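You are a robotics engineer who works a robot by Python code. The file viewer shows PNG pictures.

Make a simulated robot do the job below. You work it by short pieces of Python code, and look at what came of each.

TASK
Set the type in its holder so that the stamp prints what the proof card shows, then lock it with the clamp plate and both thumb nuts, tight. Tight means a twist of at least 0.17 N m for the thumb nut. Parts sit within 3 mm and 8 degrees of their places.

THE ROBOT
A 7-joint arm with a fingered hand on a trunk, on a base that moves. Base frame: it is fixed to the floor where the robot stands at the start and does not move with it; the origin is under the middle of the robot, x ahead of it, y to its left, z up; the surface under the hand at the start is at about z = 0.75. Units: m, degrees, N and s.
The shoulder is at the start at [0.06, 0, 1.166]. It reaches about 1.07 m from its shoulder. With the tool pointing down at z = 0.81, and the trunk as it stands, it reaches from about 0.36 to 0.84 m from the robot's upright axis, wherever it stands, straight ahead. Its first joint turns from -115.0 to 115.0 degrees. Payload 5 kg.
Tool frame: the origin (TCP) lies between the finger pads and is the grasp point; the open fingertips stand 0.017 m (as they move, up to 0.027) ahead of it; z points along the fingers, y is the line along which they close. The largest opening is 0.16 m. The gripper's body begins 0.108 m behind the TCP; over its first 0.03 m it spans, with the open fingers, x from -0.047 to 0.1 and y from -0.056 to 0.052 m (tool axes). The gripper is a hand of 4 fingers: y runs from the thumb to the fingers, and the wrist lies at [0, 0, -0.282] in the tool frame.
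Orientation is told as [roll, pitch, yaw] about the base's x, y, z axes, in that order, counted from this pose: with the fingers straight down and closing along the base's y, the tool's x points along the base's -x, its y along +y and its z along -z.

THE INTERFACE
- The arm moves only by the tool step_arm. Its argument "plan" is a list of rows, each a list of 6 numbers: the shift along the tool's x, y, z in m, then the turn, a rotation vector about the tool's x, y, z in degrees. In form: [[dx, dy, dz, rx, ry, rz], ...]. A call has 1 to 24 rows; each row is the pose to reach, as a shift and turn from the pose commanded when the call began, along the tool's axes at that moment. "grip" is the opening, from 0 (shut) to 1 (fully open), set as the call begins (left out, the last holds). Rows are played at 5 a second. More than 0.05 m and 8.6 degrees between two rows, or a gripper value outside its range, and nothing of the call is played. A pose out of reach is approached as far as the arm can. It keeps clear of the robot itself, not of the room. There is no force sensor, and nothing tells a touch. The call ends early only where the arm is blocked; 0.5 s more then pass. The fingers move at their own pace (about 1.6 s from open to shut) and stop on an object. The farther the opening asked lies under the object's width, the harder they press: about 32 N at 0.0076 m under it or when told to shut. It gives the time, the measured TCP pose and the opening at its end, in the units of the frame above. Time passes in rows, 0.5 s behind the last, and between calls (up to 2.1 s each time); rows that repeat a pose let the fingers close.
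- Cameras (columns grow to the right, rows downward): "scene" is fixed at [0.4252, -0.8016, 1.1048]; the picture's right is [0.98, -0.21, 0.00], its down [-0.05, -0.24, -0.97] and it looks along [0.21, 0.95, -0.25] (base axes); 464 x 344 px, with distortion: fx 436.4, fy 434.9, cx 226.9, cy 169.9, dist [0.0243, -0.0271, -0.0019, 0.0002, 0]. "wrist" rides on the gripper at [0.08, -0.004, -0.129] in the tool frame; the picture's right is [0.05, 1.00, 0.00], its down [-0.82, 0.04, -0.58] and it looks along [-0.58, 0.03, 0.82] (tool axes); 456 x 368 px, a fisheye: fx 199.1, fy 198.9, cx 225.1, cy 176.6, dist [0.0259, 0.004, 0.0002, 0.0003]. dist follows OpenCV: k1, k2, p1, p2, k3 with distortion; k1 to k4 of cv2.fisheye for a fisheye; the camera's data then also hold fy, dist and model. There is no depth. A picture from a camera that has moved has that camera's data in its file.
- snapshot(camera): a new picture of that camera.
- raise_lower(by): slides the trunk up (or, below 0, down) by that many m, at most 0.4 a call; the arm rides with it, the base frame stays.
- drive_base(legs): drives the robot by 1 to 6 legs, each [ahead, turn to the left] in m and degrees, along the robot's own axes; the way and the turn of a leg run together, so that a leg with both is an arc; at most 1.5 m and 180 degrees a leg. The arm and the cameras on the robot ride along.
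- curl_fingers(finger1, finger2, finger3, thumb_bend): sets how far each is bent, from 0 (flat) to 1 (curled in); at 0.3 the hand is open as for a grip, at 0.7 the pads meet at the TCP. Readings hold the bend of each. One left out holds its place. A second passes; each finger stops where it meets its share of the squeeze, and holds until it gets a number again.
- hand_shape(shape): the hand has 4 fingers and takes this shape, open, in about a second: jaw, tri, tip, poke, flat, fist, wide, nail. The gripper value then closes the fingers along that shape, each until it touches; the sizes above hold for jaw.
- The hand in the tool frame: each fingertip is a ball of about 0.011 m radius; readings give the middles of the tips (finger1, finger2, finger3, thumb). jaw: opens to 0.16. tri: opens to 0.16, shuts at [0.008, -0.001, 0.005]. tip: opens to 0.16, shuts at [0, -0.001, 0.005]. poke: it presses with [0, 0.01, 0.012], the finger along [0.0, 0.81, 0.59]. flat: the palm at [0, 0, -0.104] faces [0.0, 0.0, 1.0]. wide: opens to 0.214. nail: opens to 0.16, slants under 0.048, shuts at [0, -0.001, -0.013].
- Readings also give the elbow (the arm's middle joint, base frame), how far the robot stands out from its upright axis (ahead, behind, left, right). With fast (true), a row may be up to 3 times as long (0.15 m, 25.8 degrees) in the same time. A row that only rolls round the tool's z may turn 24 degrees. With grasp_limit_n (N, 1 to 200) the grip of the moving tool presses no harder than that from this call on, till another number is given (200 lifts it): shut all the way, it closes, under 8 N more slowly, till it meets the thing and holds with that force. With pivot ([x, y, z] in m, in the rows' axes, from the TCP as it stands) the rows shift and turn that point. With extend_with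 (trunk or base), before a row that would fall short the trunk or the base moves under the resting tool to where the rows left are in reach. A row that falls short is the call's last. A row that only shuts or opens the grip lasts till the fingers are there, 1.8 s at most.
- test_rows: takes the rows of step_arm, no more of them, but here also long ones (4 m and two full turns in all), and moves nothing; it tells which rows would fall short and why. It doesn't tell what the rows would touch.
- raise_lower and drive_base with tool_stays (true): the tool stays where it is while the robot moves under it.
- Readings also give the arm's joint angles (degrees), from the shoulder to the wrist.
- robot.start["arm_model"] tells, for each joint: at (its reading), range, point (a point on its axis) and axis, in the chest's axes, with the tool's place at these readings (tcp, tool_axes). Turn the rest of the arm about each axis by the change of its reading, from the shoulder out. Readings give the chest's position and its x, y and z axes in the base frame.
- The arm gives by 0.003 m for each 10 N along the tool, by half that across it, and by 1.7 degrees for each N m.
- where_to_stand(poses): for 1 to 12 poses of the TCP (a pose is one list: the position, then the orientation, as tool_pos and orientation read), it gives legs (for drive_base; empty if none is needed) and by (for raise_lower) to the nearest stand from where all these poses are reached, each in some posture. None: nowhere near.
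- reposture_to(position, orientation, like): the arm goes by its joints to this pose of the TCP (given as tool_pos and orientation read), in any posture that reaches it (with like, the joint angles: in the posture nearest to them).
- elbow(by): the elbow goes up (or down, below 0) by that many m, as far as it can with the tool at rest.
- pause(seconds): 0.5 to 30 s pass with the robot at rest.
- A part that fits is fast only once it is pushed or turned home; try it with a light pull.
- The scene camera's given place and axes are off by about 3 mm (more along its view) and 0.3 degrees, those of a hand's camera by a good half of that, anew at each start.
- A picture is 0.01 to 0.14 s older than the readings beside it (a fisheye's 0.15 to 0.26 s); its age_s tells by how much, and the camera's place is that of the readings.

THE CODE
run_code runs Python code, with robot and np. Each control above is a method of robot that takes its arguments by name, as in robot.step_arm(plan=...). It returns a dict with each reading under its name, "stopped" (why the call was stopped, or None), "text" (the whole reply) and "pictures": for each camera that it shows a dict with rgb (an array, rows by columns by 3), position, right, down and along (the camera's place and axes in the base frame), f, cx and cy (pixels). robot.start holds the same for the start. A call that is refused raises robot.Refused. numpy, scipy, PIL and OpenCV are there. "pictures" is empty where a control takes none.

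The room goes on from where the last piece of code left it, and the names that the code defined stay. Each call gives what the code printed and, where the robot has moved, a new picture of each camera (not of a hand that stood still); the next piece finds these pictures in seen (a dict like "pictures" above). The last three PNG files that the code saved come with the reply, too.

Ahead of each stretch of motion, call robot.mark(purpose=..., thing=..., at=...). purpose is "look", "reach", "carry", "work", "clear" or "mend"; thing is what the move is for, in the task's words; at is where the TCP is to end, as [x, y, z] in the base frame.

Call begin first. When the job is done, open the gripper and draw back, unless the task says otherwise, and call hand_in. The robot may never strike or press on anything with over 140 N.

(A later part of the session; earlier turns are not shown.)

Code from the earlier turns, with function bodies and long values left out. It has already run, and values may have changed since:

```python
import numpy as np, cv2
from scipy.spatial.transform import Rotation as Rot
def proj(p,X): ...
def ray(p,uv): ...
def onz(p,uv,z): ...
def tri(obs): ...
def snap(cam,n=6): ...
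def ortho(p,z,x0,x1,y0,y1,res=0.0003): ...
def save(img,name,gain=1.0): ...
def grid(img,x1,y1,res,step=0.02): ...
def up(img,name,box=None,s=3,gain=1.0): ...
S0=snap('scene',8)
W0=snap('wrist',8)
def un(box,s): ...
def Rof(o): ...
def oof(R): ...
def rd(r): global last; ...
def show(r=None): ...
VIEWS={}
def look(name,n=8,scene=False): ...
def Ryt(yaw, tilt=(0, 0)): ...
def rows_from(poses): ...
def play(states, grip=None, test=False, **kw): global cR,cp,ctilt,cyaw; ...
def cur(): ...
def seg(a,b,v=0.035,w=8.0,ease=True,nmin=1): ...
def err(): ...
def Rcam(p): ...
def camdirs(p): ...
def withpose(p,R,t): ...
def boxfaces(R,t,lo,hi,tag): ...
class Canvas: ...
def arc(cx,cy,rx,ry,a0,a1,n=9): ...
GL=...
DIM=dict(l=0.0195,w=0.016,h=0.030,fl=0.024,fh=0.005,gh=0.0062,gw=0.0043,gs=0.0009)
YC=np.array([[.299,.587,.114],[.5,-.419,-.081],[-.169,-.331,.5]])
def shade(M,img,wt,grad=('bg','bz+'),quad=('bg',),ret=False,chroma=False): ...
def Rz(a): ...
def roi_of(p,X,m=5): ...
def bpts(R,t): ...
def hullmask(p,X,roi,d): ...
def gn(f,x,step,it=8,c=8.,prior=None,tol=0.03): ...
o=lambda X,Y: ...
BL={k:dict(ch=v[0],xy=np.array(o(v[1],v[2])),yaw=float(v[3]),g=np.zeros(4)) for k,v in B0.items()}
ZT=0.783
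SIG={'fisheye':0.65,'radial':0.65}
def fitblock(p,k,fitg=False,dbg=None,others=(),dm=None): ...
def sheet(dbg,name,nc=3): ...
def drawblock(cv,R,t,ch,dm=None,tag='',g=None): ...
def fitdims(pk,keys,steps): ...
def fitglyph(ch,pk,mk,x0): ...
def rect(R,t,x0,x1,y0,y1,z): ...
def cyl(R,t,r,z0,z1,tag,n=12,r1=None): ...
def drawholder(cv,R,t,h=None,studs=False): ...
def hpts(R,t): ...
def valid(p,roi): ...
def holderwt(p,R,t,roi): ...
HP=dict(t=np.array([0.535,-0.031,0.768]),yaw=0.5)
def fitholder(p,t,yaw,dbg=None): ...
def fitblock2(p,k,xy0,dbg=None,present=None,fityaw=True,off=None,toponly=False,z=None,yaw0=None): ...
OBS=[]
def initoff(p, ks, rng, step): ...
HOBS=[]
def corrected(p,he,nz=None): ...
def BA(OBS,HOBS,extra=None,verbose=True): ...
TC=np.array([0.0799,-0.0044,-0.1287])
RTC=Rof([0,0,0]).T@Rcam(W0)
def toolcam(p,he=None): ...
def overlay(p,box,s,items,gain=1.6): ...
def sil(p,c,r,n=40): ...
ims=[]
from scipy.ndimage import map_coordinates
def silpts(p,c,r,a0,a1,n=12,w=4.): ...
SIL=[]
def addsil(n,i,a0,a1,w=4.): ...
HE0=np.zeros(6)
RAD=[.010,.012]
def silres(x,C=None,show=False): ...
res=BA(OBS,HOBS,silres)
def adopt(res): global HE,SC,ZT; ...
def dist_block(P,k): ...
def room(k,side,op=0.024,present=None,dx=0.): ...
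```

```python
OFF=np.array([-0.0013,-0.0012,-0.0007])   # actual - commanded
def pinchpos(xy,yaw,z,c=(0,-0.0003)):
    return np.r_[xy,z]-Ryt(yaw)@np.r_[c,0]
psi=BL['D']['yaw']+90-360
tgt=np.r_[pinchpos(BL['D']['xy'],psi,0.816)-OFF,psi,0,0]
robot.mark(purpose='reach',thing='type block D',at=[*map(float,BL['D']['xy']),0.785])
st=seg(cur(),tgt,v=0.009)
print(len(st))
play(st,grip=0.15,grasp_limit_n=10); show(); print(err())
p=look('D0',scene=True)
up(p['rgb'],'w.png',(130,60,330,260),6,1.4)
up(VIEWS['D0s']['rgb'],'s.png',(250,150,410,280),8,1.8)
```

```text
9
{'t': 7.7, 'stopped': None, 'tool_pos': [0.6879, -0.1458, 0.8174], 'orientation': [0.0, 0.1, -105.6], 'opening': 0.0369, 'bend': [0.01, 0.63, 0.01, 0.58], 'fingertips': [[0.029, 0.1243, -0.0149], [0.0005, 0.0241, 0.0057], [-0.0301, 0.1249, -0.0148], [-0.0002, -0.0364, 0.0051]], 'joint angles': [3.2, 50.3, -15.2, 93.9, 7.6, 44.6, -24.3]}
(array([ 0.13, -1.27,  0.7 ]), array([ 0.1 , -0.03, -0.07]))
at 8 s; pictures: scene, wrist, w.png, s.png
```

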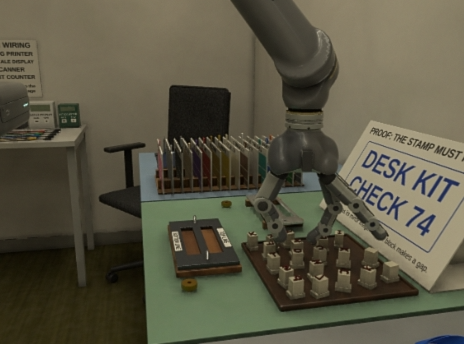

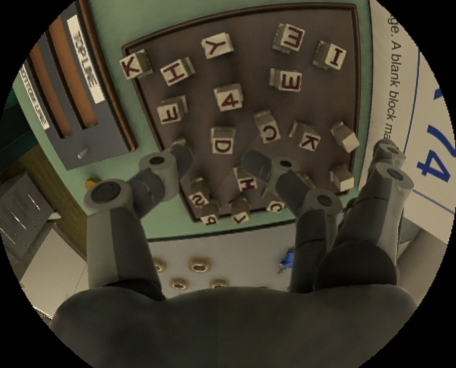

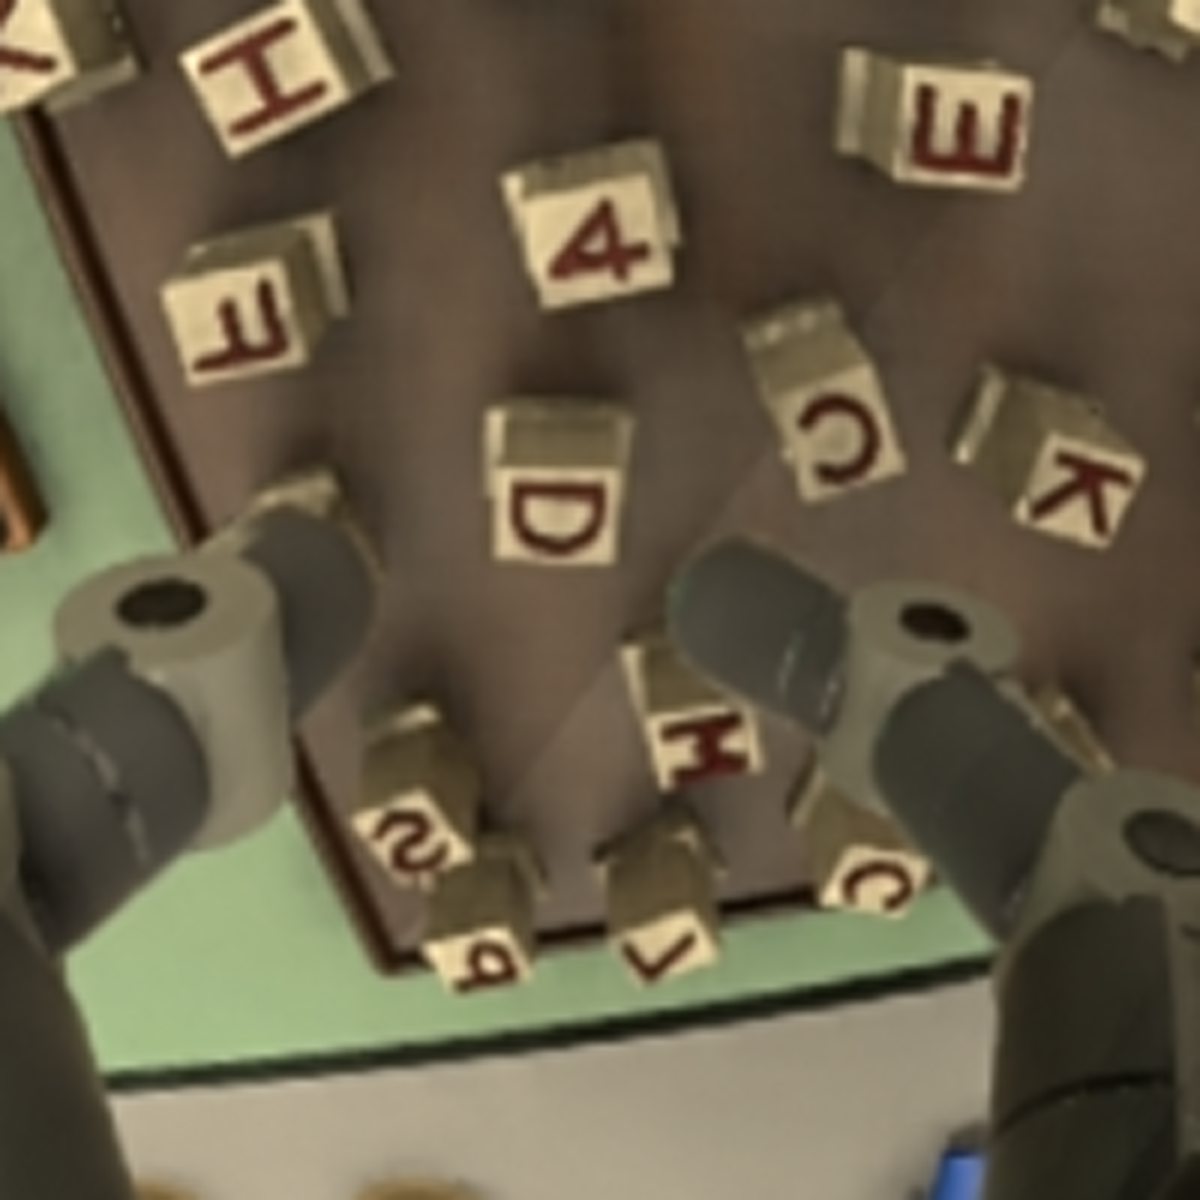

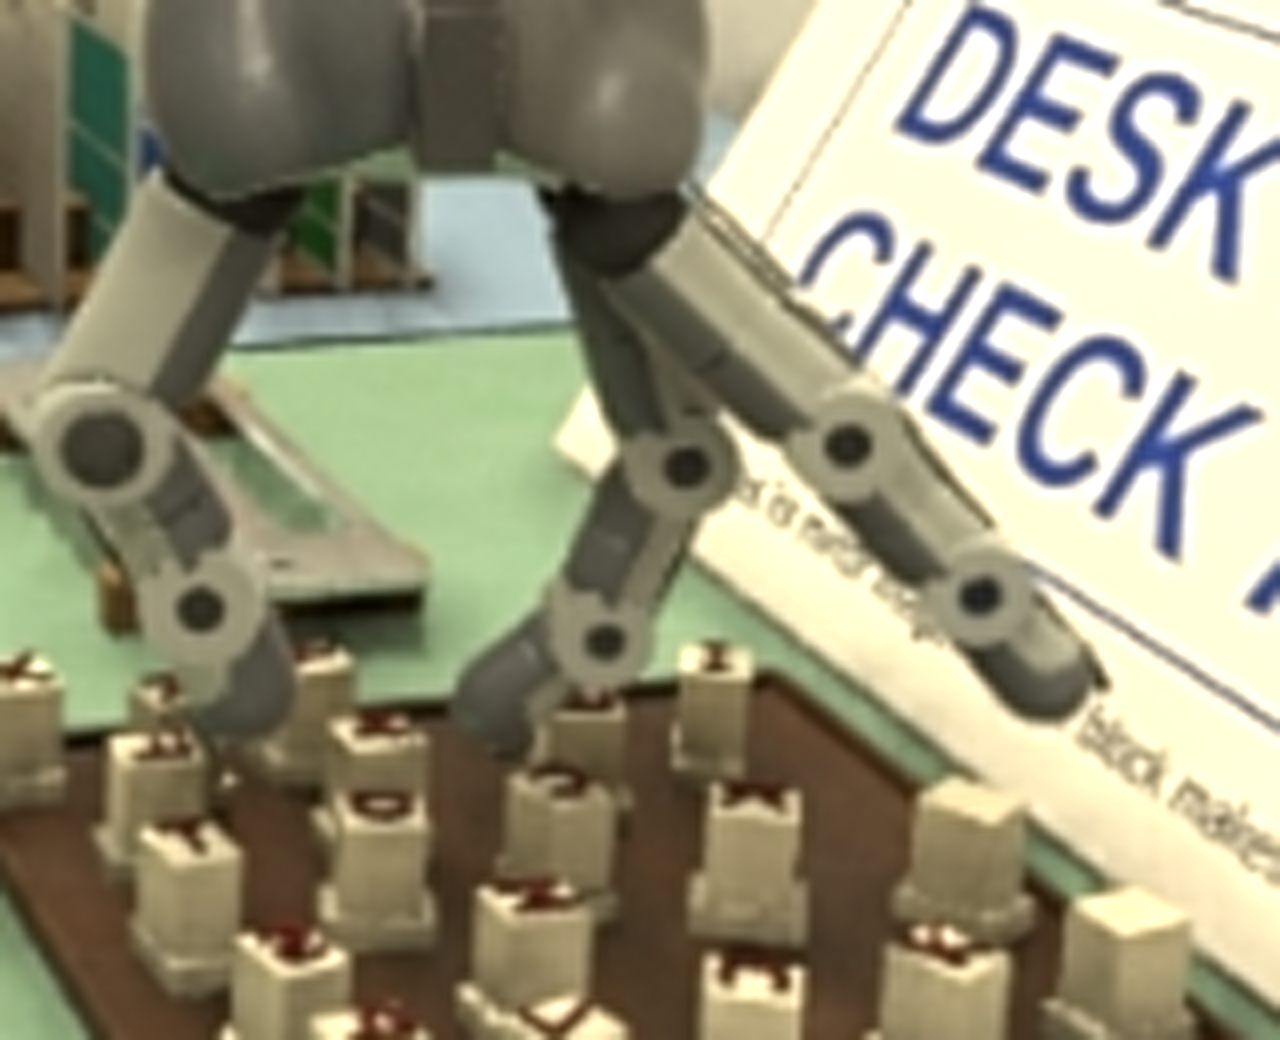

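```python
r=robot.pause(seconds=0.5); rd(r); print(r['text']); print(err())
p=look('D0b',scene=True)
print(np.abs(p['rgb']-VIEWS['D0']['rgb']).mean(), p['position'],VIEWS['D0']['position'])
save(np.hstack([cv2.resize(VIEWS[n]['rgb'][100:220,150:310],None,fx=4,fy=4,interpolation=cv2.INTER_CUBIC) for n in('D0','D0b')]),'w.png',1.5)
```

```text
t: 8.4
tool_pos: [0.6879, -0.1458, 0.8174]
orientation: [0.0, 0.1, -105.6]
opening: 0.0267
shape: tip
bend: [0.05, 0.68, 0.05, 0.62]
fingertips: [[0.0301, 0.1201, -0.0101], [0.0002, 0.017, 0.0036], [-0.0301, 0.1203, -0.0099], [0.0001, -0.0252, 0.0037]]
joint angles: [3.2, 50.3, -15.2, 93.9, 7.5, 44.7, -24.3]
elbow: [0.4401, -0.0281, 1.384]
trunk travel left (down, up): [-0.775, 0.215]
robot x, y, heading: [0.0619, -0.0011, 0.1]
stands out: [0.769, 0.302, 0.345, 0.345]
chest position: [0.06, -0.0007, 1.1663]
chest axes: [[1.0, 0.0, -0.0001], [0.0, 1.0, 0.0], [0.0001, 0.0, 1.0]]
(array([ 0.13, -1.27,  0.7 ]), array([ 0.1 , -0.03, -0.07]))
2.8017926 [ 0.7048 -0.0679  0.9458] [ 0.7048 -0.0678  0.9458]
at 8 s; pictures: scene, wrist, w.png
```

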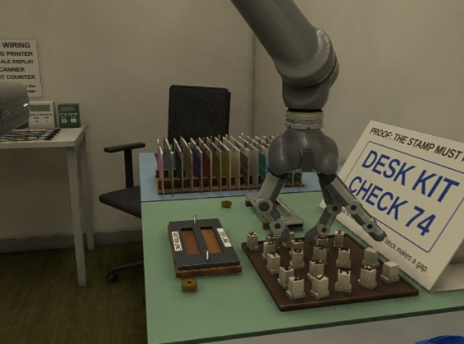

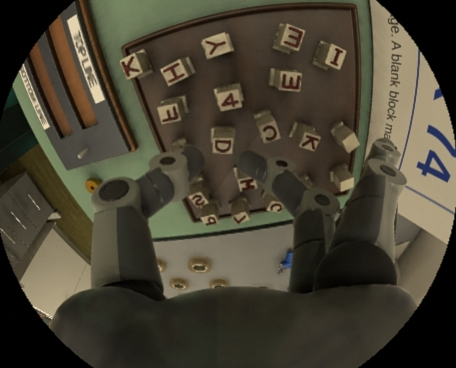

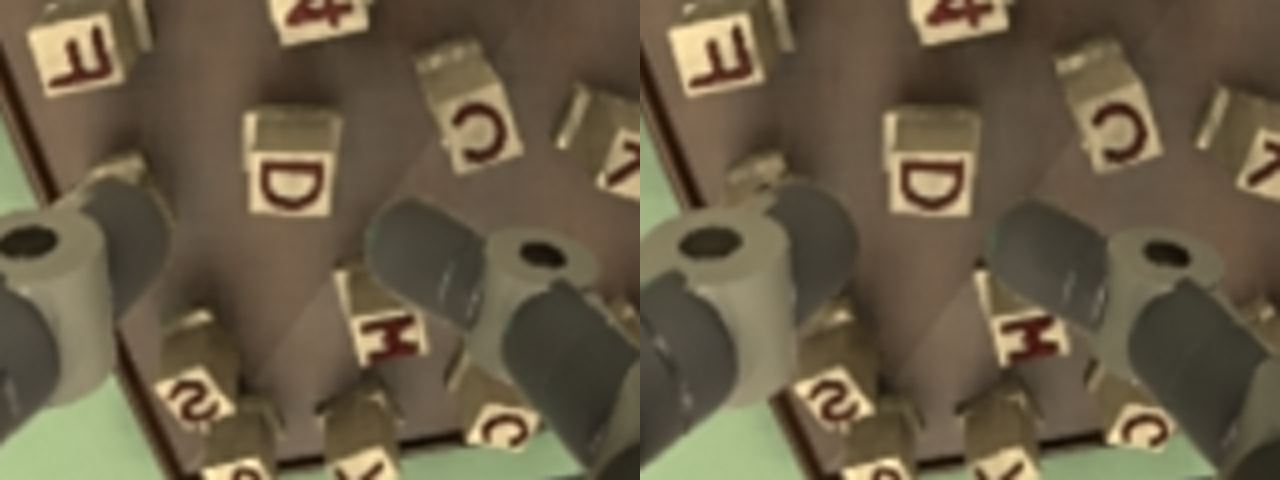

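```python
p=look('D0c',scene=True)
r=robot.pause(seconds=0.5); rd(r); show()
p2=look('D0d',scene=True)
save(np.hstack([cv2.resize(VIEWS[n]['rgb'][100:220,150:310],None,fx=4,fy=4,interpolation=cv2.INTER_CUBIC) for n in('D0c','D0d')]),'w.png',1.5)
up(VIEWS['D0ds']['rgb'],'s.png',(250,160,400,270),9,1.8)
```

```text
{'t': 8.9, 'stopped': None, 'tool_pos': [0.6879, -0.1458, 0.8174], 'orientation': [0.0, 0.1, -105.6], 'opening': 0.025, 'bend': [0.03, 0.64, 0.02, 0.63], 'fingertips': [[0.0304, 0.1228, -0.0132], [0.0002, 0.0226, 0.006], [-0.0303, 0.1231, -0.0131], [0.0003, -0.0255, 0.0039]], 'joint angles': [3.2, 50.2, -15.2, 93.9, 7.5, 44.7, -24.3]}
at 9 s; pictures: scene, wrist, w.png, s.png
```

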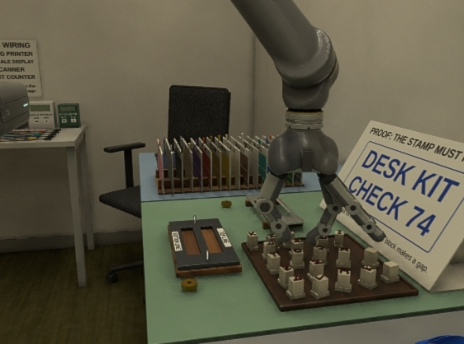

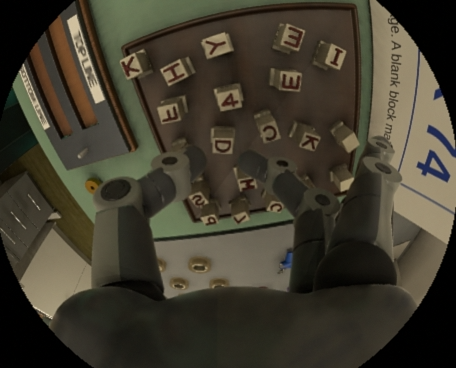

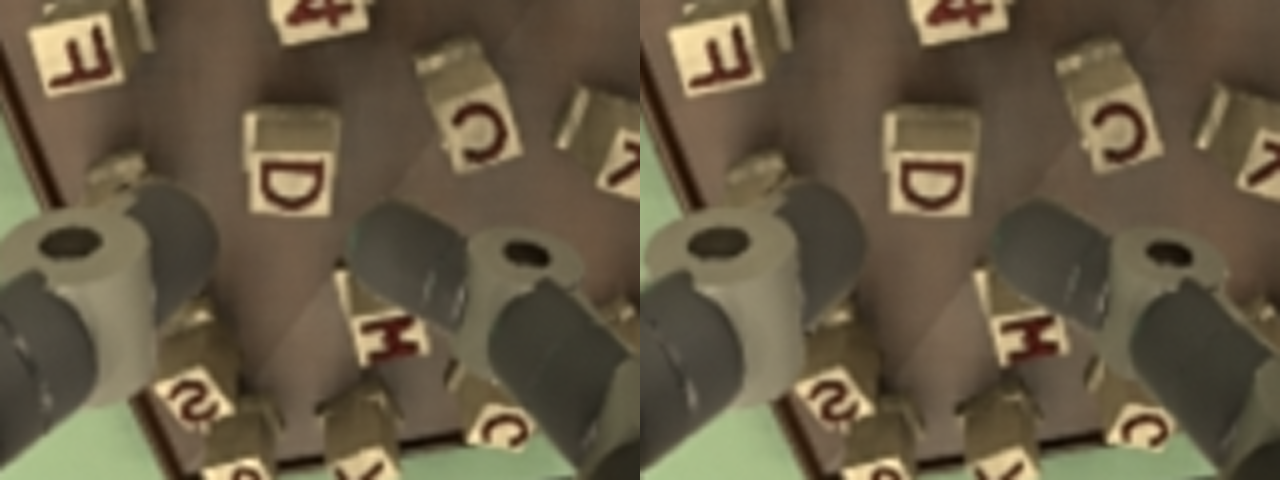

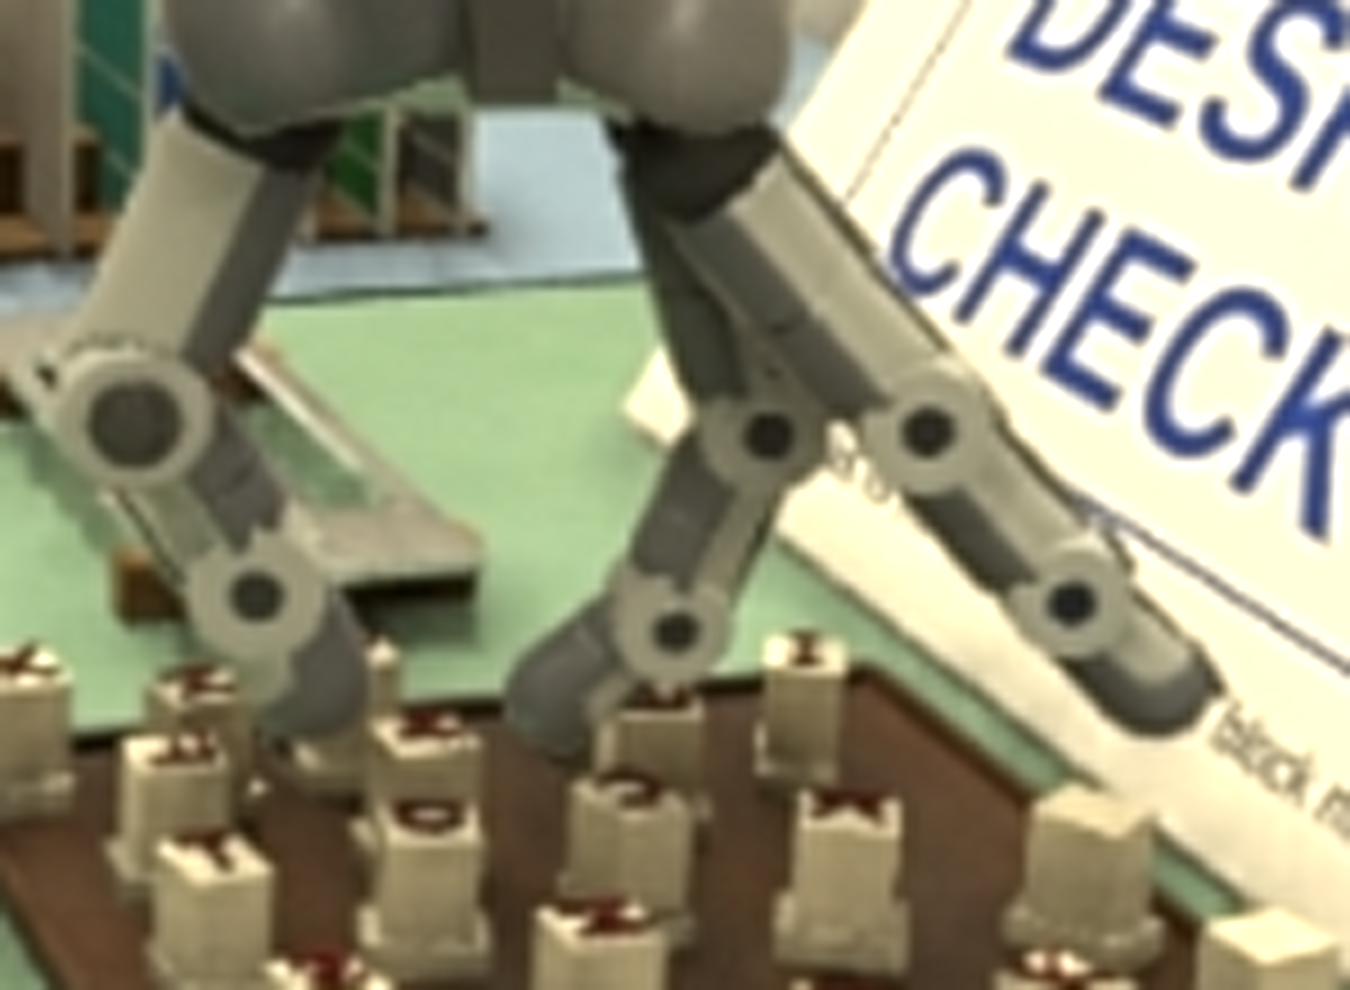

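```python
r=robot.pause(seconds=1.0); rd(r); show()
p=look('D0e',scene=True)
save(np.hstack([cv2.resize(VIEWS[n]['rgb'][100:220,150:310],None,fx=4,fy=4,interpolation=cv2.INTER_CUBIC) for n in('D0d','D0e')]),'w.png',1.5)
print([(n,VIEWS[n]['age_s']) for n in VIEWS])
```

```text
{'t': 9.9, 'stopped': None, 'tool_pos': [0.6879, -0.1458, 0.8174], 'orientation': [0.0, 0.1, -105.6], 'opening': 0.0249, 'bend': [0.02, 0.64, 0.02, 0.64], 'fingertips': [[0.0304, 0.1228, -0.0132], [0.0002, 0.0226, 0.006], [-0.0303, 0.1231, -0.0131], [0.0003, -0.0241, 0.0041]], 'joint angles': [3.2, 50.3, -15.2, 93.9, 7.5, 44.7, -24.3]}
[('W0', 0.18), ('W1', 0.172), ('W1s', 0.105), ('W2', 0.187), ('W2s', 0.086), ('D0', 0.193), ('D0s', 0.059), ('D0b', 0.171), ('D0bs', 0.104), ('D0c', 0.171), ('D0cs', 0.104), ('D0d', 0.182), ('D0ds', 0.082), ('D0e', 0.185), ('D0es', 0.084)]
at 10 s; pictures: scene, wrist, w.png
```

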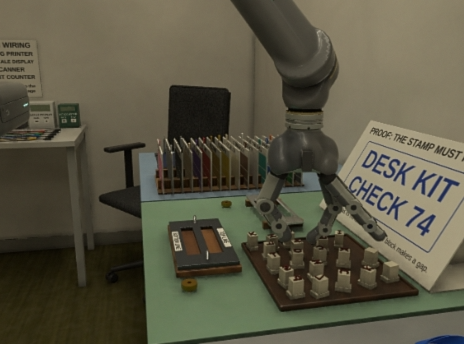

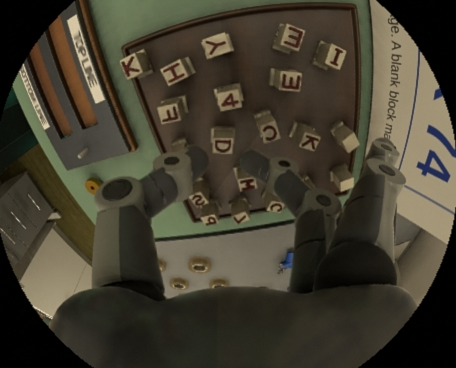

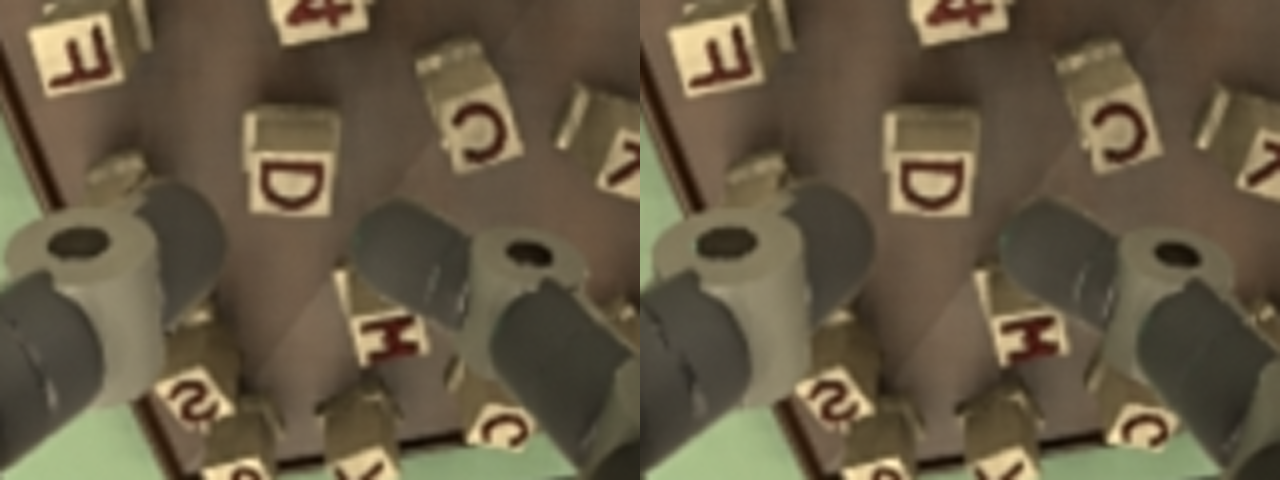

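```python
def guess(p):
    # camera pose from the commanded tool pose
    t,R=p['cmd']; q=withpose(p,R@RTC,t+OFF+R@TC); return corrected(q,HE)
def toolof(q):
    Rhe=RTC@Rot.from_rotvec(HE[3:],degrees=True).as_matrix(); R=Rcam(q)@Rhe.T
    return q['position']-R@(TC+RTC@HE[:3]),R
def obs_blocks(n,ks,dbg=None,q=None):
    q=q or guess(VIEWS[n]); out=[]
    for k in ks:
        x,rms,sd=fitblock2(q,k,BL[k]['xy'].copy(),dbg=dbg,present=TRAY)
        out.append((n,k,proj(q,np.r_[x[:2],ZT]),0.15*max(1,rms/7))); 
        print(k,np.round((x[:2]-BL[k]['xy'])*1e3,1),round(x[2]-BL[k]['yaw'],1),round(rms,1),end=' | ')
    print(); return out
TRAY=list(BL)
dbg=[]
OBS+=obs_blocks('D0e',['K1','H','Y','F','4','D','C1','E1','E2','I','K2','_1'],dbg)
sheet(dbg,'d.png')
HE0=HE.copy()
addsil('D0e',3,-60,20,3); addsil('D0e',1,150,250,3)
res=BA(OBS,HOBS,silres); silres(np.r_[res['he'],res['sc']],show=True); adopt(res)
for n in('W2','D0e'):
    t,R=toolof(res['C'][n]); print(n,t,np.round((t-VIEWS[n]['cmd'][0])*1e3,2),np.round(Rot.from_matrix(R@VIEWS[n]['cmd'][1].T).as_rotvec(degrees=True),2))
print(BL['D'])
p=toolcam(VIEWS['D0e'],HE); ft=np.array(last['fingertips'])
save(overlay(p,(160,120,300,200),9,[(sil(p,c,r),(255,0,0)) for c,r in zip(ft,(.01,.01,.01,.012))],2),'w.png')
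```

```text
K1 [-1.1 -0.3] -0.2 12.5 | H [-1.3 -0.1] 0.3 7.7 | Y [-1.5 -0.2] -0.3 7.9 | F [-1.2  0.1] -0.2 6.9 | 4 [-1.5  0. ] -0.1 6.9 | D [-1.4  0.3] 0.5 6.5 | C1 [-1.7  0.4] -0.1 4.9 | E1 [-1.9 -0.2] -0.1 7.3 | E2 [-1.8  0.1] -0.2 6.8 | I [-2.3 -0.1] 0.3 6.2 | K2 [-1.9  0.4] -0.5 7.0 | _1 [-2.2  0.6] 0.3 8.0 | 
rms 0.577054382630782
he [ 0.81 -0.46  0.39] [-0.34  0.1   0.13] sd [0.3  0.29 0.3 ] [0.09 0.09 0.08]
scene [-4.17 -0.66  2.48] [ 0.1  -0.03 -0.03]
ZT 0.7846910469821865 0.0003602997858670744 holder [ 0.53573087 -0.0277879   0.76966946 -0.74447086] [0.00038119 0.00052064 0.00046307 0.12494412]
D0e [-0.19  0.15 -0.07] [0.   0.   0.04]
W0 [-0.27  0.55  0.79] [ 0.05 -0.02  0.02]
W1 [0.13 0.42 0.51] [ 0.06 -0.03  0.03]
W2 [ 0.21 -1.1  -0.76] [-0.02 -0.   -0.04]
W2 1 [0.3 0.2 0.3 0.4 0.5 0.6 0.9 1.1 1.  1.3 1.3 1.5]
W2 0 [-0.1 -0.1 -0.1 -0.1  0.2  0.5  0.3  0.3  0.5  0.4  0.5  0.9]
W0 1 [-0.5 -0.5 -0.4 -0.4 -0.3 -0.3 -0.3 -0.2 -0.2 -0.1  0. ]
W0 0 [-0.8 -0.9 -0.8 -0.7 -0.7 -0.7 -0.5 -0.4 -0.2  0.   0.2  0.3]
W1s 1 [-0.5  0.2  0.7 -0.1 -0.1 -0.3 -0.3 -0.3  0.1  0.2  0.2  0.3]
W1s 0 [-0.4 -0.5 -0.9 -0.9 -0.8 -1.1 -1.  -0.7 -0.6 -0.3  0.2  0. ]
W1s 0 [ 0.5  0.6  0.4  0.8  1.   1.4  1.4  1.   0.7  0.6  0.2 -0.3]
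W2s 0 [0.3 0.2 0.2 0.4 0.2 0.2 0.2 0.2 0.1 0.2 0.2 0.3]
W2s 0 [-0.  -0.   0.1 -0.2 -0.2 -0.2 -0.2 -0.5 -0.6 -0.8 -1.1 -1.6]
W2s 1 [0.3 0.5 0.6 0.8 0.7 0.5 0.5 0.6]
D0e 1 [-0.8 -0.7 -0.5 -0.6 -0.7 -0.3  0.2  0.1  0.   0.1  0.2 -0.2]
D0e 0 [ 0.9  0.8  0.5  0.4  0.5  1.7  1.7 -0.7 -0.6 -0.5 -0.2]
W2 [ 0.71337093 -0.17617579  0.8545102 ] [-1.63 -1.18 -0.49] [ 0.1  -0.1  -0.05]
D0e [ 0.6876468  -0.14570975  0.81698375] [-0.13 -1.18  0.28] [ 0.08 -0.11 -0.05]
{'ch': 'D', 'xy': array([ 0.68627865, -0.14565176]), 'yaw': np.float64(164.46911626321224), 'g': array([0., 0., 0., 0.])}
at 10 s; pictures: d.png, w.png
```

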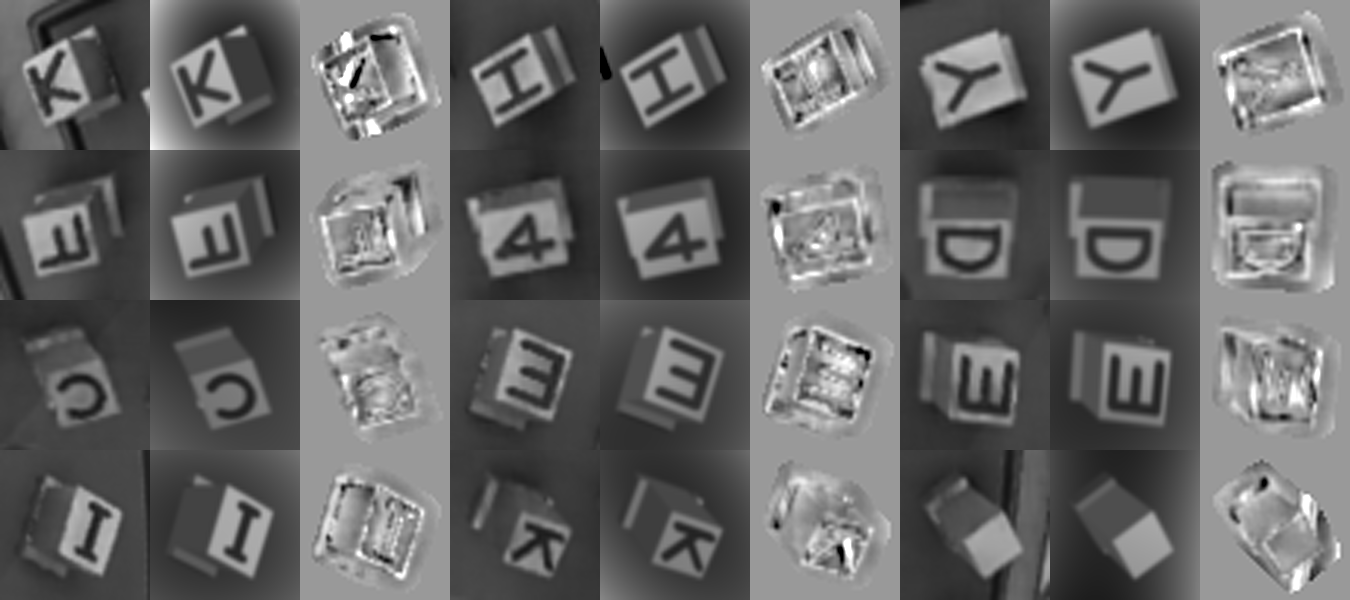

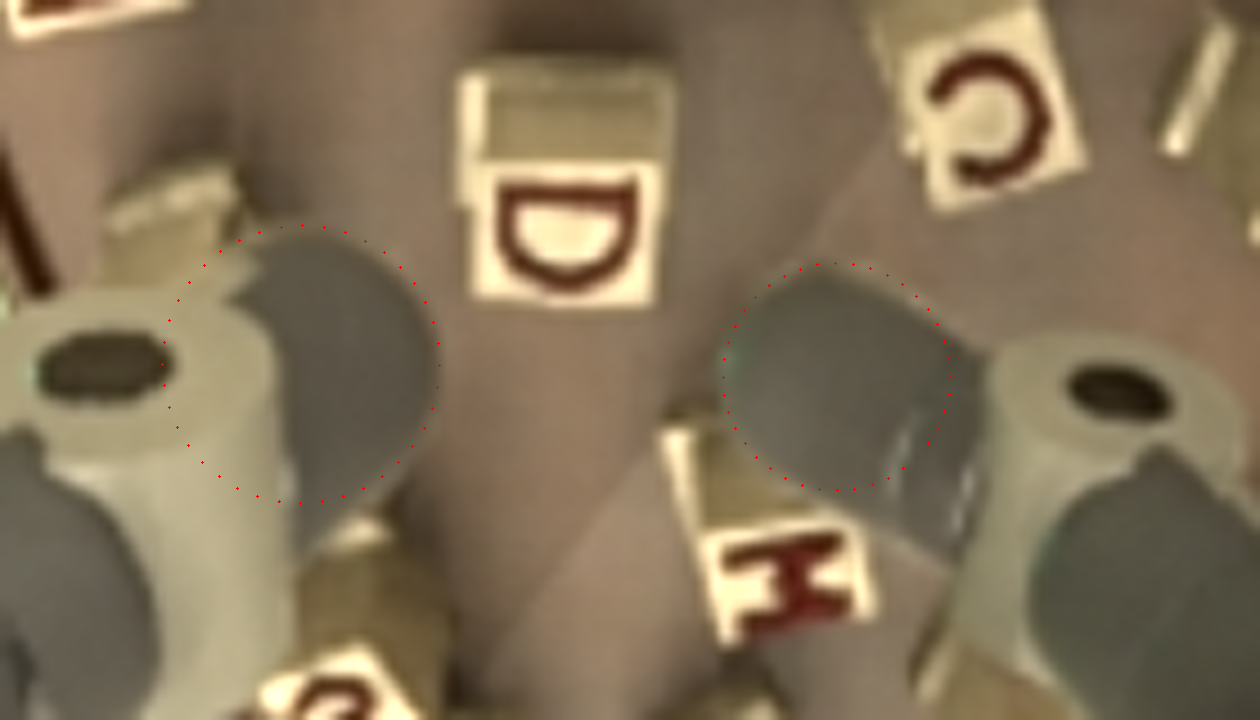

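```python
def drawblock(cv,R,t,ch,dm=None,tag='',g=None):
    dm=dm or DIM; l,w,h,fl,fh,fw=dm['l']/2,dm['w']/2,dm['h'],dm['fl']/2,dm['fh'],dm['fw']/2
    cv.solid(boxfaces(R,t,(-fl,-fw,-h),(fl,fw,fh-h),tag+'f'))
    cv.solid(boxfaces(R,t,(-l,-w,fh-h),(l,w,0),tag+'b'))
    if GL[ch] and tag+'bz+' in cv.L:
        top=cv.L[tag+'bz+']; sel=np.nonzero(cv2.dilate((top>0).reshape(cv.sh).astype(np.uint8),np.ones((5,5))).ravel())[0]
        g=np.zeros(4) if g is None else g; ink=np.zeros_like(top)
        Q=[np.array([(b*(dm['gh']+g[2])+g[0],a*(dm['gw']+g[3])+g[1]) for a,b in pl],np.float32) for pl in GL[ch]]
        A=np.vstack([q[:-1] for q in Q]); E=np.vstack([q[1:]-q[:-1] for q in Q]); ee=(E*E).sum(1)+1e-16
        for zz in(0,dm['gz']):
            x,y,lam=cv.plane(R,t+R[:,2]*zz,sel); dx=x.astype(np.float32)[:,None]-A[:,0]; dy=y.astype(np.float32)[:,None]-A[:,1]
            s_=np.clip((dx*E[:,0]+dy*E[:,1])/ee,0,1); dmin=np.sqrt(((dx-s_*E[:,0])**2+(dy-s_*E[:,1])**2).min(1))
            ink[sel]=np.maximum(ink[sel],np.clip((dm['gs']-dmin)/lam*cv.k+.5,0,1))
        cv.paint([(ink,tag+'ink')])
DIM['fw']=0.016
C=res['C']
pk=[(C['D0e'],k) for k in('H','Y','F','4','D','C1','E2','E1','I')]+[(C['W2'],k) for k in('H','F','4','D','C1','E2','M')]
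for it in range(2):
    dm,r=fitdims(pk,['l','w','h','fl','fw','fh','gh','gw','gs','gz','sig'],[1e-4]*10+[.03])
    SIG['fisheye']=dm.pop('sig'); DIM.update(dm); print({k:round(float(v)*1e3,2) for k,v in DIM.items()},SIG,np.sqrt((r**2).sum()/(r!=0).sum()))
Sx=C['W1s']; Sx=dict(Sx); Sx['rgb']=(S0['rgb']+VIEWS['W1s']['rgb'])/2
dm,r=fitdims([(Sx,k) for k in('7','C2','K3','P','K2','D')],['l','w','h','fl','fw','fh','sig'],[2e-4]*6+[.03]); print('scene',{k:round(float(v)*1e3,2) for k,v in dm.items()})
up(Sx['rgb'],'s.png',(280,255,390,305),12,2)
save(np.hstack([ortho(C['D0e'],ZT+.001,*(BL[k]['xy'][0]+np.array([-.015,.015])),*(BL[k]['xy'][1]+np.array([-.015,.015])),0.0001)[:298,:298] for k in('K1','K2','S','H')]),'o.png',1.4)
up(VIEWS['D0e']['rgb'],'w.png',(110,15,370,155),5,1.6)
```

```text
{'l': 17.97, 'w': 15.67, 'h': 27.92, 'fl': 24.08, 'fh': 5.9, 'gh': 5.98, 'gw': 4.67, 'gs': 1.06, 'gz': 1.87, 'fw': 16.11} {'fisheye': np.float64(0.6271527606204375), 'radial': 0.65} 5.490455772685701
{'l': 17.97, 'w': 15.67, 'h': 27.91, 'fl': 24.08, 'fh': 5.88, 'gh': 5.98, 'gw': 4.67, 'gs': 1.06, 'gz': 1.87, 'fw': 16.11} {'fisheye': np.float64(0.6273283855026031), 'radial': 0.65} 5.491404430429832
scene {'l': 18.14, 'w': 15.84, 'h': 28.44, 'fl': 24.43, 'fw': 16.51, 'fh': 6.31, 'sig': 530.66}
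at 10 s; pictures: s.png, o.png, w.png
```

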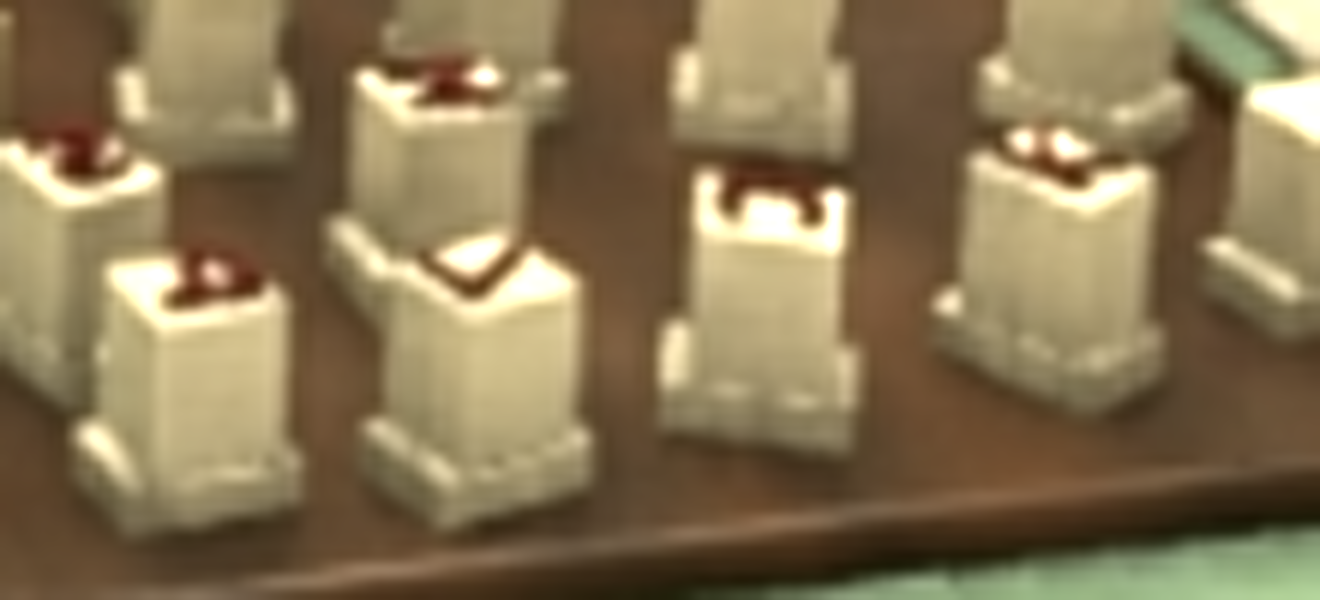

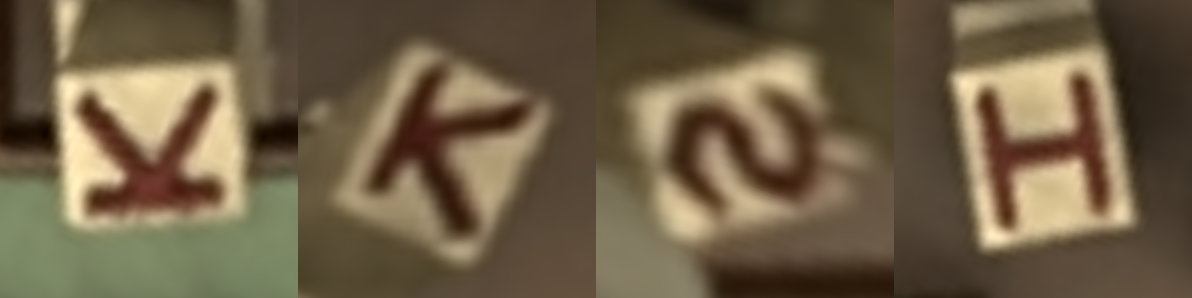

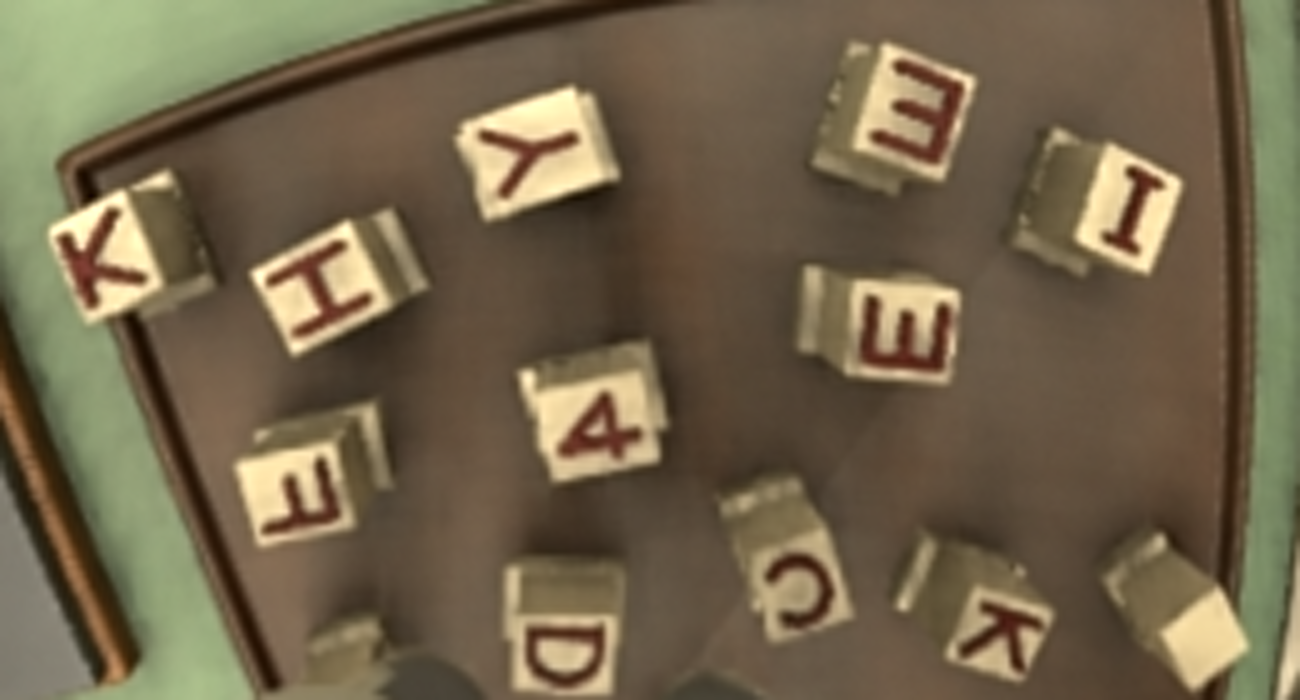

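```python
DIM.update(l=0.018,w=0.01565,h=0.028,fl=0.024,fw=0.016,fh=0.006); SIG['radial']=0.55
for x0 in([1,0,-.9,0,1],):
    fitglyph('K',[(C['D0e'],'K1'),(C['D0e'],'K2'),(C['W2'],'K2'),(C['W2'],'K3')],lambda x:[[(-1,-1),(-1,1)],[(x[0],1),(-1,x[1])],[(x[2],x[3]),(x[4],-1)]],x0)
pw=toolcam(VIEWS['D0e'],HE); t,R=toolof(C['D0e'])
ps=corrected(VIEWS['D0es'],SC); pst=withpose(ps,R.T@Rcam(ps),R.T@(ps['position']-t))
def onx(p,uv,x):
    d=ray(p,uv); return p['position']+d*(x-p['position'][0])/d[0]
u1=un((160,120),9); u2=un((250,160),9)
for nm,uw,us in(('thumb DIP',u1(105,368),u2(257,596)),('finger DIP',u1(1120,394),u2(675,630))):
    for hw in(.010,.012,.014): print(nm,hw,np.round(onx(pw,uw,hw)*1e3,1),np.round(onx(pst,us,-hw)*1e3,1))
print(np.round(onx(pst,u2(133,420),-.014)*1e3,1),np.round(onx(pst,u2(768,434),-.012)*1e3,1))
# side view of the pinch plane
ys=np.arange(-.08,.14,.00016); zs=np.arange(-.07,.04,.00016)
X=np.stack(np.broadcast_arrays(0*ys[None,:],ys[None,:],zs[:,None]),-1); uv=proj(pst,X).astype(np.float32)
im=np.clip(cv2.remap(ps['rgb'].astype(np.float32),uv[...,0],uv[...,1],cv2.INTER_CUBIC)*2,0,255).astype(np.uint8)
for y in np.arange(-.08,.14,.01):
    for z in np.arange(-.07,.04,.01): cv2.circle(im,(int((y+.08)/.00016),int((z+.07)/.00016)),2,(255,0,0) if abs(y)>1e-6 and abs(z)>1e-6 else (0,0,255),-1)
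save(im,'s.png')
```

```text
K [ 1.   -0.12 -0.79  0.01  1.02] 7.006167297868216
thumb DIP 0.01 [ 10.  -36.6 -13.5] [-10.  -35.7 -16.8]
thumb DIP 0.012 [ 12.  -35.6 -16.8] [-12.  -35.9 -17.6]
thumb DIP 0.014 [ 14.  -34.7 -20. ] [-14.  -36.  -18.3]
finger DIP 0.01 [ 10.   42.3 -10.8] [-10.   41.4 -11.8]
finger DIP 0.012 [ 12.   41.  -14.1] [-12.   41.  -12.6]
finger DIP 0.014 [ 14.   39.7 -17.5] [-14.   40.7 -13.4]
[-14.  -59.5 -52.4] [-12.   55.7 -51.2]
at 10 s; pictures: s.png
```

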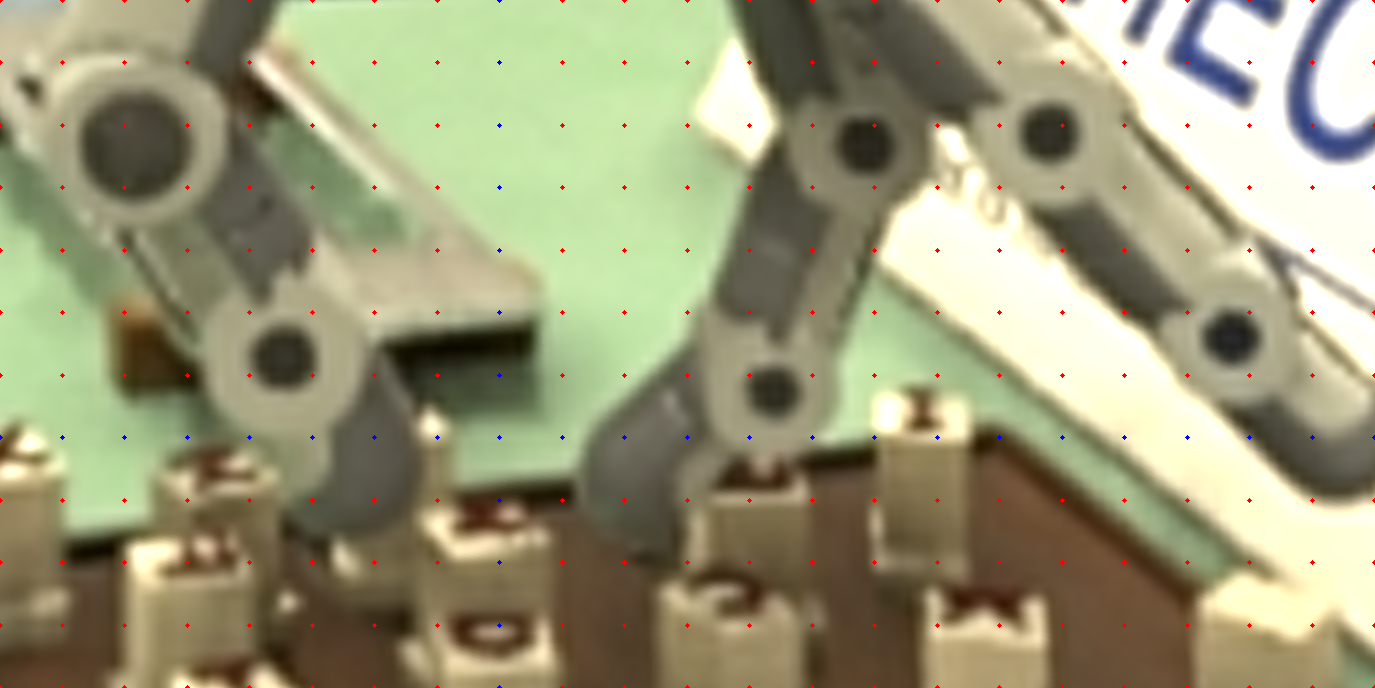

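```python
def handcaps(op=0.0247):
    # capsules in the tool frame: (a,b,r)
    f=np.array([0,op/2+.0102,.006-(0.0247-op)*.08]); th=np.array([0,-op/2-.0118,.0041])
    af=np.radians(46+(0.0247-op)*450); at=np.radians(28+(0.0247-op)*450)
    df=np.array([0,np.sin(af),-np.cos(af)]); dt=np.array([0,-np.sin(at),-np.cos(at)])
    bf=np.array([0,np.cos(af),np.sin(af)]); bt=np.array([0,-np.cos(at),np.sin(at)])
    caps=[(f,f+df*.0264,.010),(th,th+dt*.0244,.012)]
    for s in(-1,0,1):
        caps+=[(f+bf*.010-df*.007+[s*.005,0,0],f+bf*.010+df*.004+[s*.005,0,0],.0012),(th+bt*.012-dt*.008+[s*.006,0,0],th+bt*.012+dt*.004+[s*.006,0,0],.0012)]
    for s in(-1,1): caps.append((np.array([s*.0303,.123,-.013]),np.array([s*.0303,.104,-.029]),.011))
    return caps
def cappts(op):
    P=[];r=[]
    for a,b,rr in handcaps(op):
        n=12 if rr>.005 else 4; P.append(a+(b-a)*np.linspace(0,1,n)[:,None]); r+=[rr]*n
    return np.vstack(P),np.array(r)
def boxd(q,lo,hi):
    d=np.maximum(np.array(lo)-q,q-np.array(hi)); return np.linalg.norm(np.maximum(d,0),axis=-1)+np.minimum(d.max(-1),0)
def blockd(P,R,t,ch):
    q=(P-t)@R; d=boxd(q,(-.009,-.0078,-.028),(.009,.0078,0))
    return d if ch=='_' else np.minimum(d,boxd(q,(-.007,-.0057,-.01),(.007,.0057,.002)))
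def pickpose(k,side,d=0.0035,tilt=2.6,dx=0.,dy=0.,rot=0.,op=0.0247,pitch=0.):
    # side +1: finger at the letter's top.  tilt>0 raises the finger side.  d: depth of the higher ball centre under the top
    b=BL[k]; psi=b['yaw']-90*side+rot; Ry=Ryt(psi); ax=Ry[:,0]
    tv=-ax*tilt+Ry[:,1]*pitch; R=Ryt(psi,tv[:2]); caps=handcaps(op); f,th=caps[0][0],caps[1][0]
    mid=(f-[0,.010,0]+th+[0,.012,0])/2; t=np.r_[b['xy'],0]+Ry@[dx,dy,0]-R@mid
    t[2]=ZT-d-max((R@f)[2],(R@th)[2])
    return t,R,psi,tv[:2]
def pickroom(k,side,present,**kw):
    t,R,psi,tv=pickpose(k,side,**kw); P,r=cappts(kw.get('op',0.0247)); P=P@R.T+t; out={}
    for q in present:
        if q==k: continue
        c=(blockd(P,Rz(BL[q]['yaw']),np.r_[BL[q]['xy'],ZT],BL[q]['ch'])-r).min()
        if c<0.003: out[q]=round(float(c)*1e3,1)
    n=np.array([-.866,0,.5]); c=((P-[.863,0,.751])@n-r).min()
    if c<0.012: out['card']=round(float(c)*1e3,1)
    return out
t,R,psi,tv=pickpose('D',-1); print([np.round(R@c[0]+t,4) for c in handcaps()[:2]],psi,tv)
for k in BL:
    if k in ('Y','F','M','P'): continue
    print(k,round(BL[k]['yaw']),'top',pickroom(k,1,BL),'| foot',pickroom(k,-1,BL))
```

```text
[array([ 0.7078, -0.1516,  0.7812]), array([ 0.6628, -0.1391,  0.781 ])] 254.46911626321224 [-0.69617017 -2.50506429]
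K1 -85 top {} | foot {'F': 2.2}
H 10 top {'K1': 0.7, 'Y': -7.5} | foot {'K1': 2.6, 'Y': -9.6}
4 180 top {'F': 2.5, 'E2': 0.8} | foot {'F': 2.1, 'E2': 1.5}
T 96 top {'F': 0.5, 'S': 1.0} | foot {'F': -0.4, 'S': 1.7}
D 164 top {'T': 1.2, 'C1': -1.8} | foot {'T': -0.1, 'C1': -0.5}
S 103 top {'T': 2.0, 'P': -11.5} | foot {'T': 1.4, 'P': -8.6}
7 195 top {'P': -4.8, 'C2': -6.8} | foot {'P': -6.9, 'C2': -4.8}
C2 153 top {} | foot {}
K3 -62 top {} | foot {}
_2 9 top {'K3': -2.6, 'card': -52.3} | foot {'K3': -1.4}
_1 122 top {} | foot {'card': -19.0}
K2 154 top {'_1': 0.1, 'C1': -5.6} | foot {'_1': 1.8, 'C1': -7.8, 'card': -7.5}
C1 100 top {} | foot {'4': 3.0}
E2 -13 top {'card': 2.7} | foot {}
E1 64 top {'E2': -9.8} | foot {'E2': -7.7}
I 64 top {'card': 4.7} | foot {}
at 10 s; pictures: none, as the robot has not moved
```

```python
import itertools
def minroom(k,side,present,**kw):
    o=pickroom(k,side,present,**kw); return min([v for q,v in o.items() if q!='card'] or [3.]),o
def best(k,sides,present,rots=(0,),dxs=(0,),tilts=(2.6,),dys=(0,),n=3,op=0.0247):
    L=[]
    for s,r,dx,tl,dy in itertools.product(sides,rots,dxs,tilts,dys):
        m,o=minroom(k,s,present,rot=r,dx=dx,tilt=tl,dy=dy,op=op); L.append((round(min(m,2.)-abs(r)*.03-abs(dx)*150-abs(tl-2.6)*.02-abs(dy)*300,2),s,r,dx,tl,dy,o))
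    L.sort(key=lambda a:-a[0]); 
    for l in L[:n]: print('  ',k,l)
SP=['Y','F','M','P']
for k,pr in(('S',SP+['T','7']),('H',SP),('7',SP),('D',list(BL)),('T',SP)):
    best(k,(1,-1) if k in 'SDT' else (1,),pr,rots=(-15,-10,-5,0,5,10,15),dxs=(-.003,-.0015,0,.0015,.003),tilts=(-8,2.6,12),dys=(-.0015,0,.0015),n=2)
for k in('S','H','7'):
    for rot in(90,-90): print(k,rot,round(BL[k]['yaw']-90+rot),pickroom(k,1,BL,rot=rot,op=0.0227))
```

```text
S (-4.89, -1, 15, 0.003, 12, 0, {'P': -3.8, 'T': -3.3})
   S (-5.3, -1, 15, 0.003, 2.6, 0, {'P': -4.4, 'T': 2.3})
   H (-1.09, 1, -15, -0.003, 12, 0, {'Y': -0.0})
   H (-1.14, 1, -15, -0.003, 12, -0.0015, {'Y': 0.4})
   7 (1.45, 1, 15, 0, 2.6, 0, {'P': 1.9})
   7 (1.32, 1, 15, 0.0015, 2.6, 0, {})
   D (1.7, -1, -10, 0, 2.6, 0, {})
   D (1.55, 1, -15, 0, 2.6, 0, {})
   T (1.81, 1, 0, 0, 12, 0, {'F': 3.0})
   T (1.7, 1, 10, 0, 2.6, 0, {})
S 90 103 {}
S -90 -77 {}
H 90 10 {'F': -2.4}
H -90 -170 {'F': -0.4}
7 90 195 {}
7 -90 15 {}
at 10 s; pictures: none, as the robot has not moved
```

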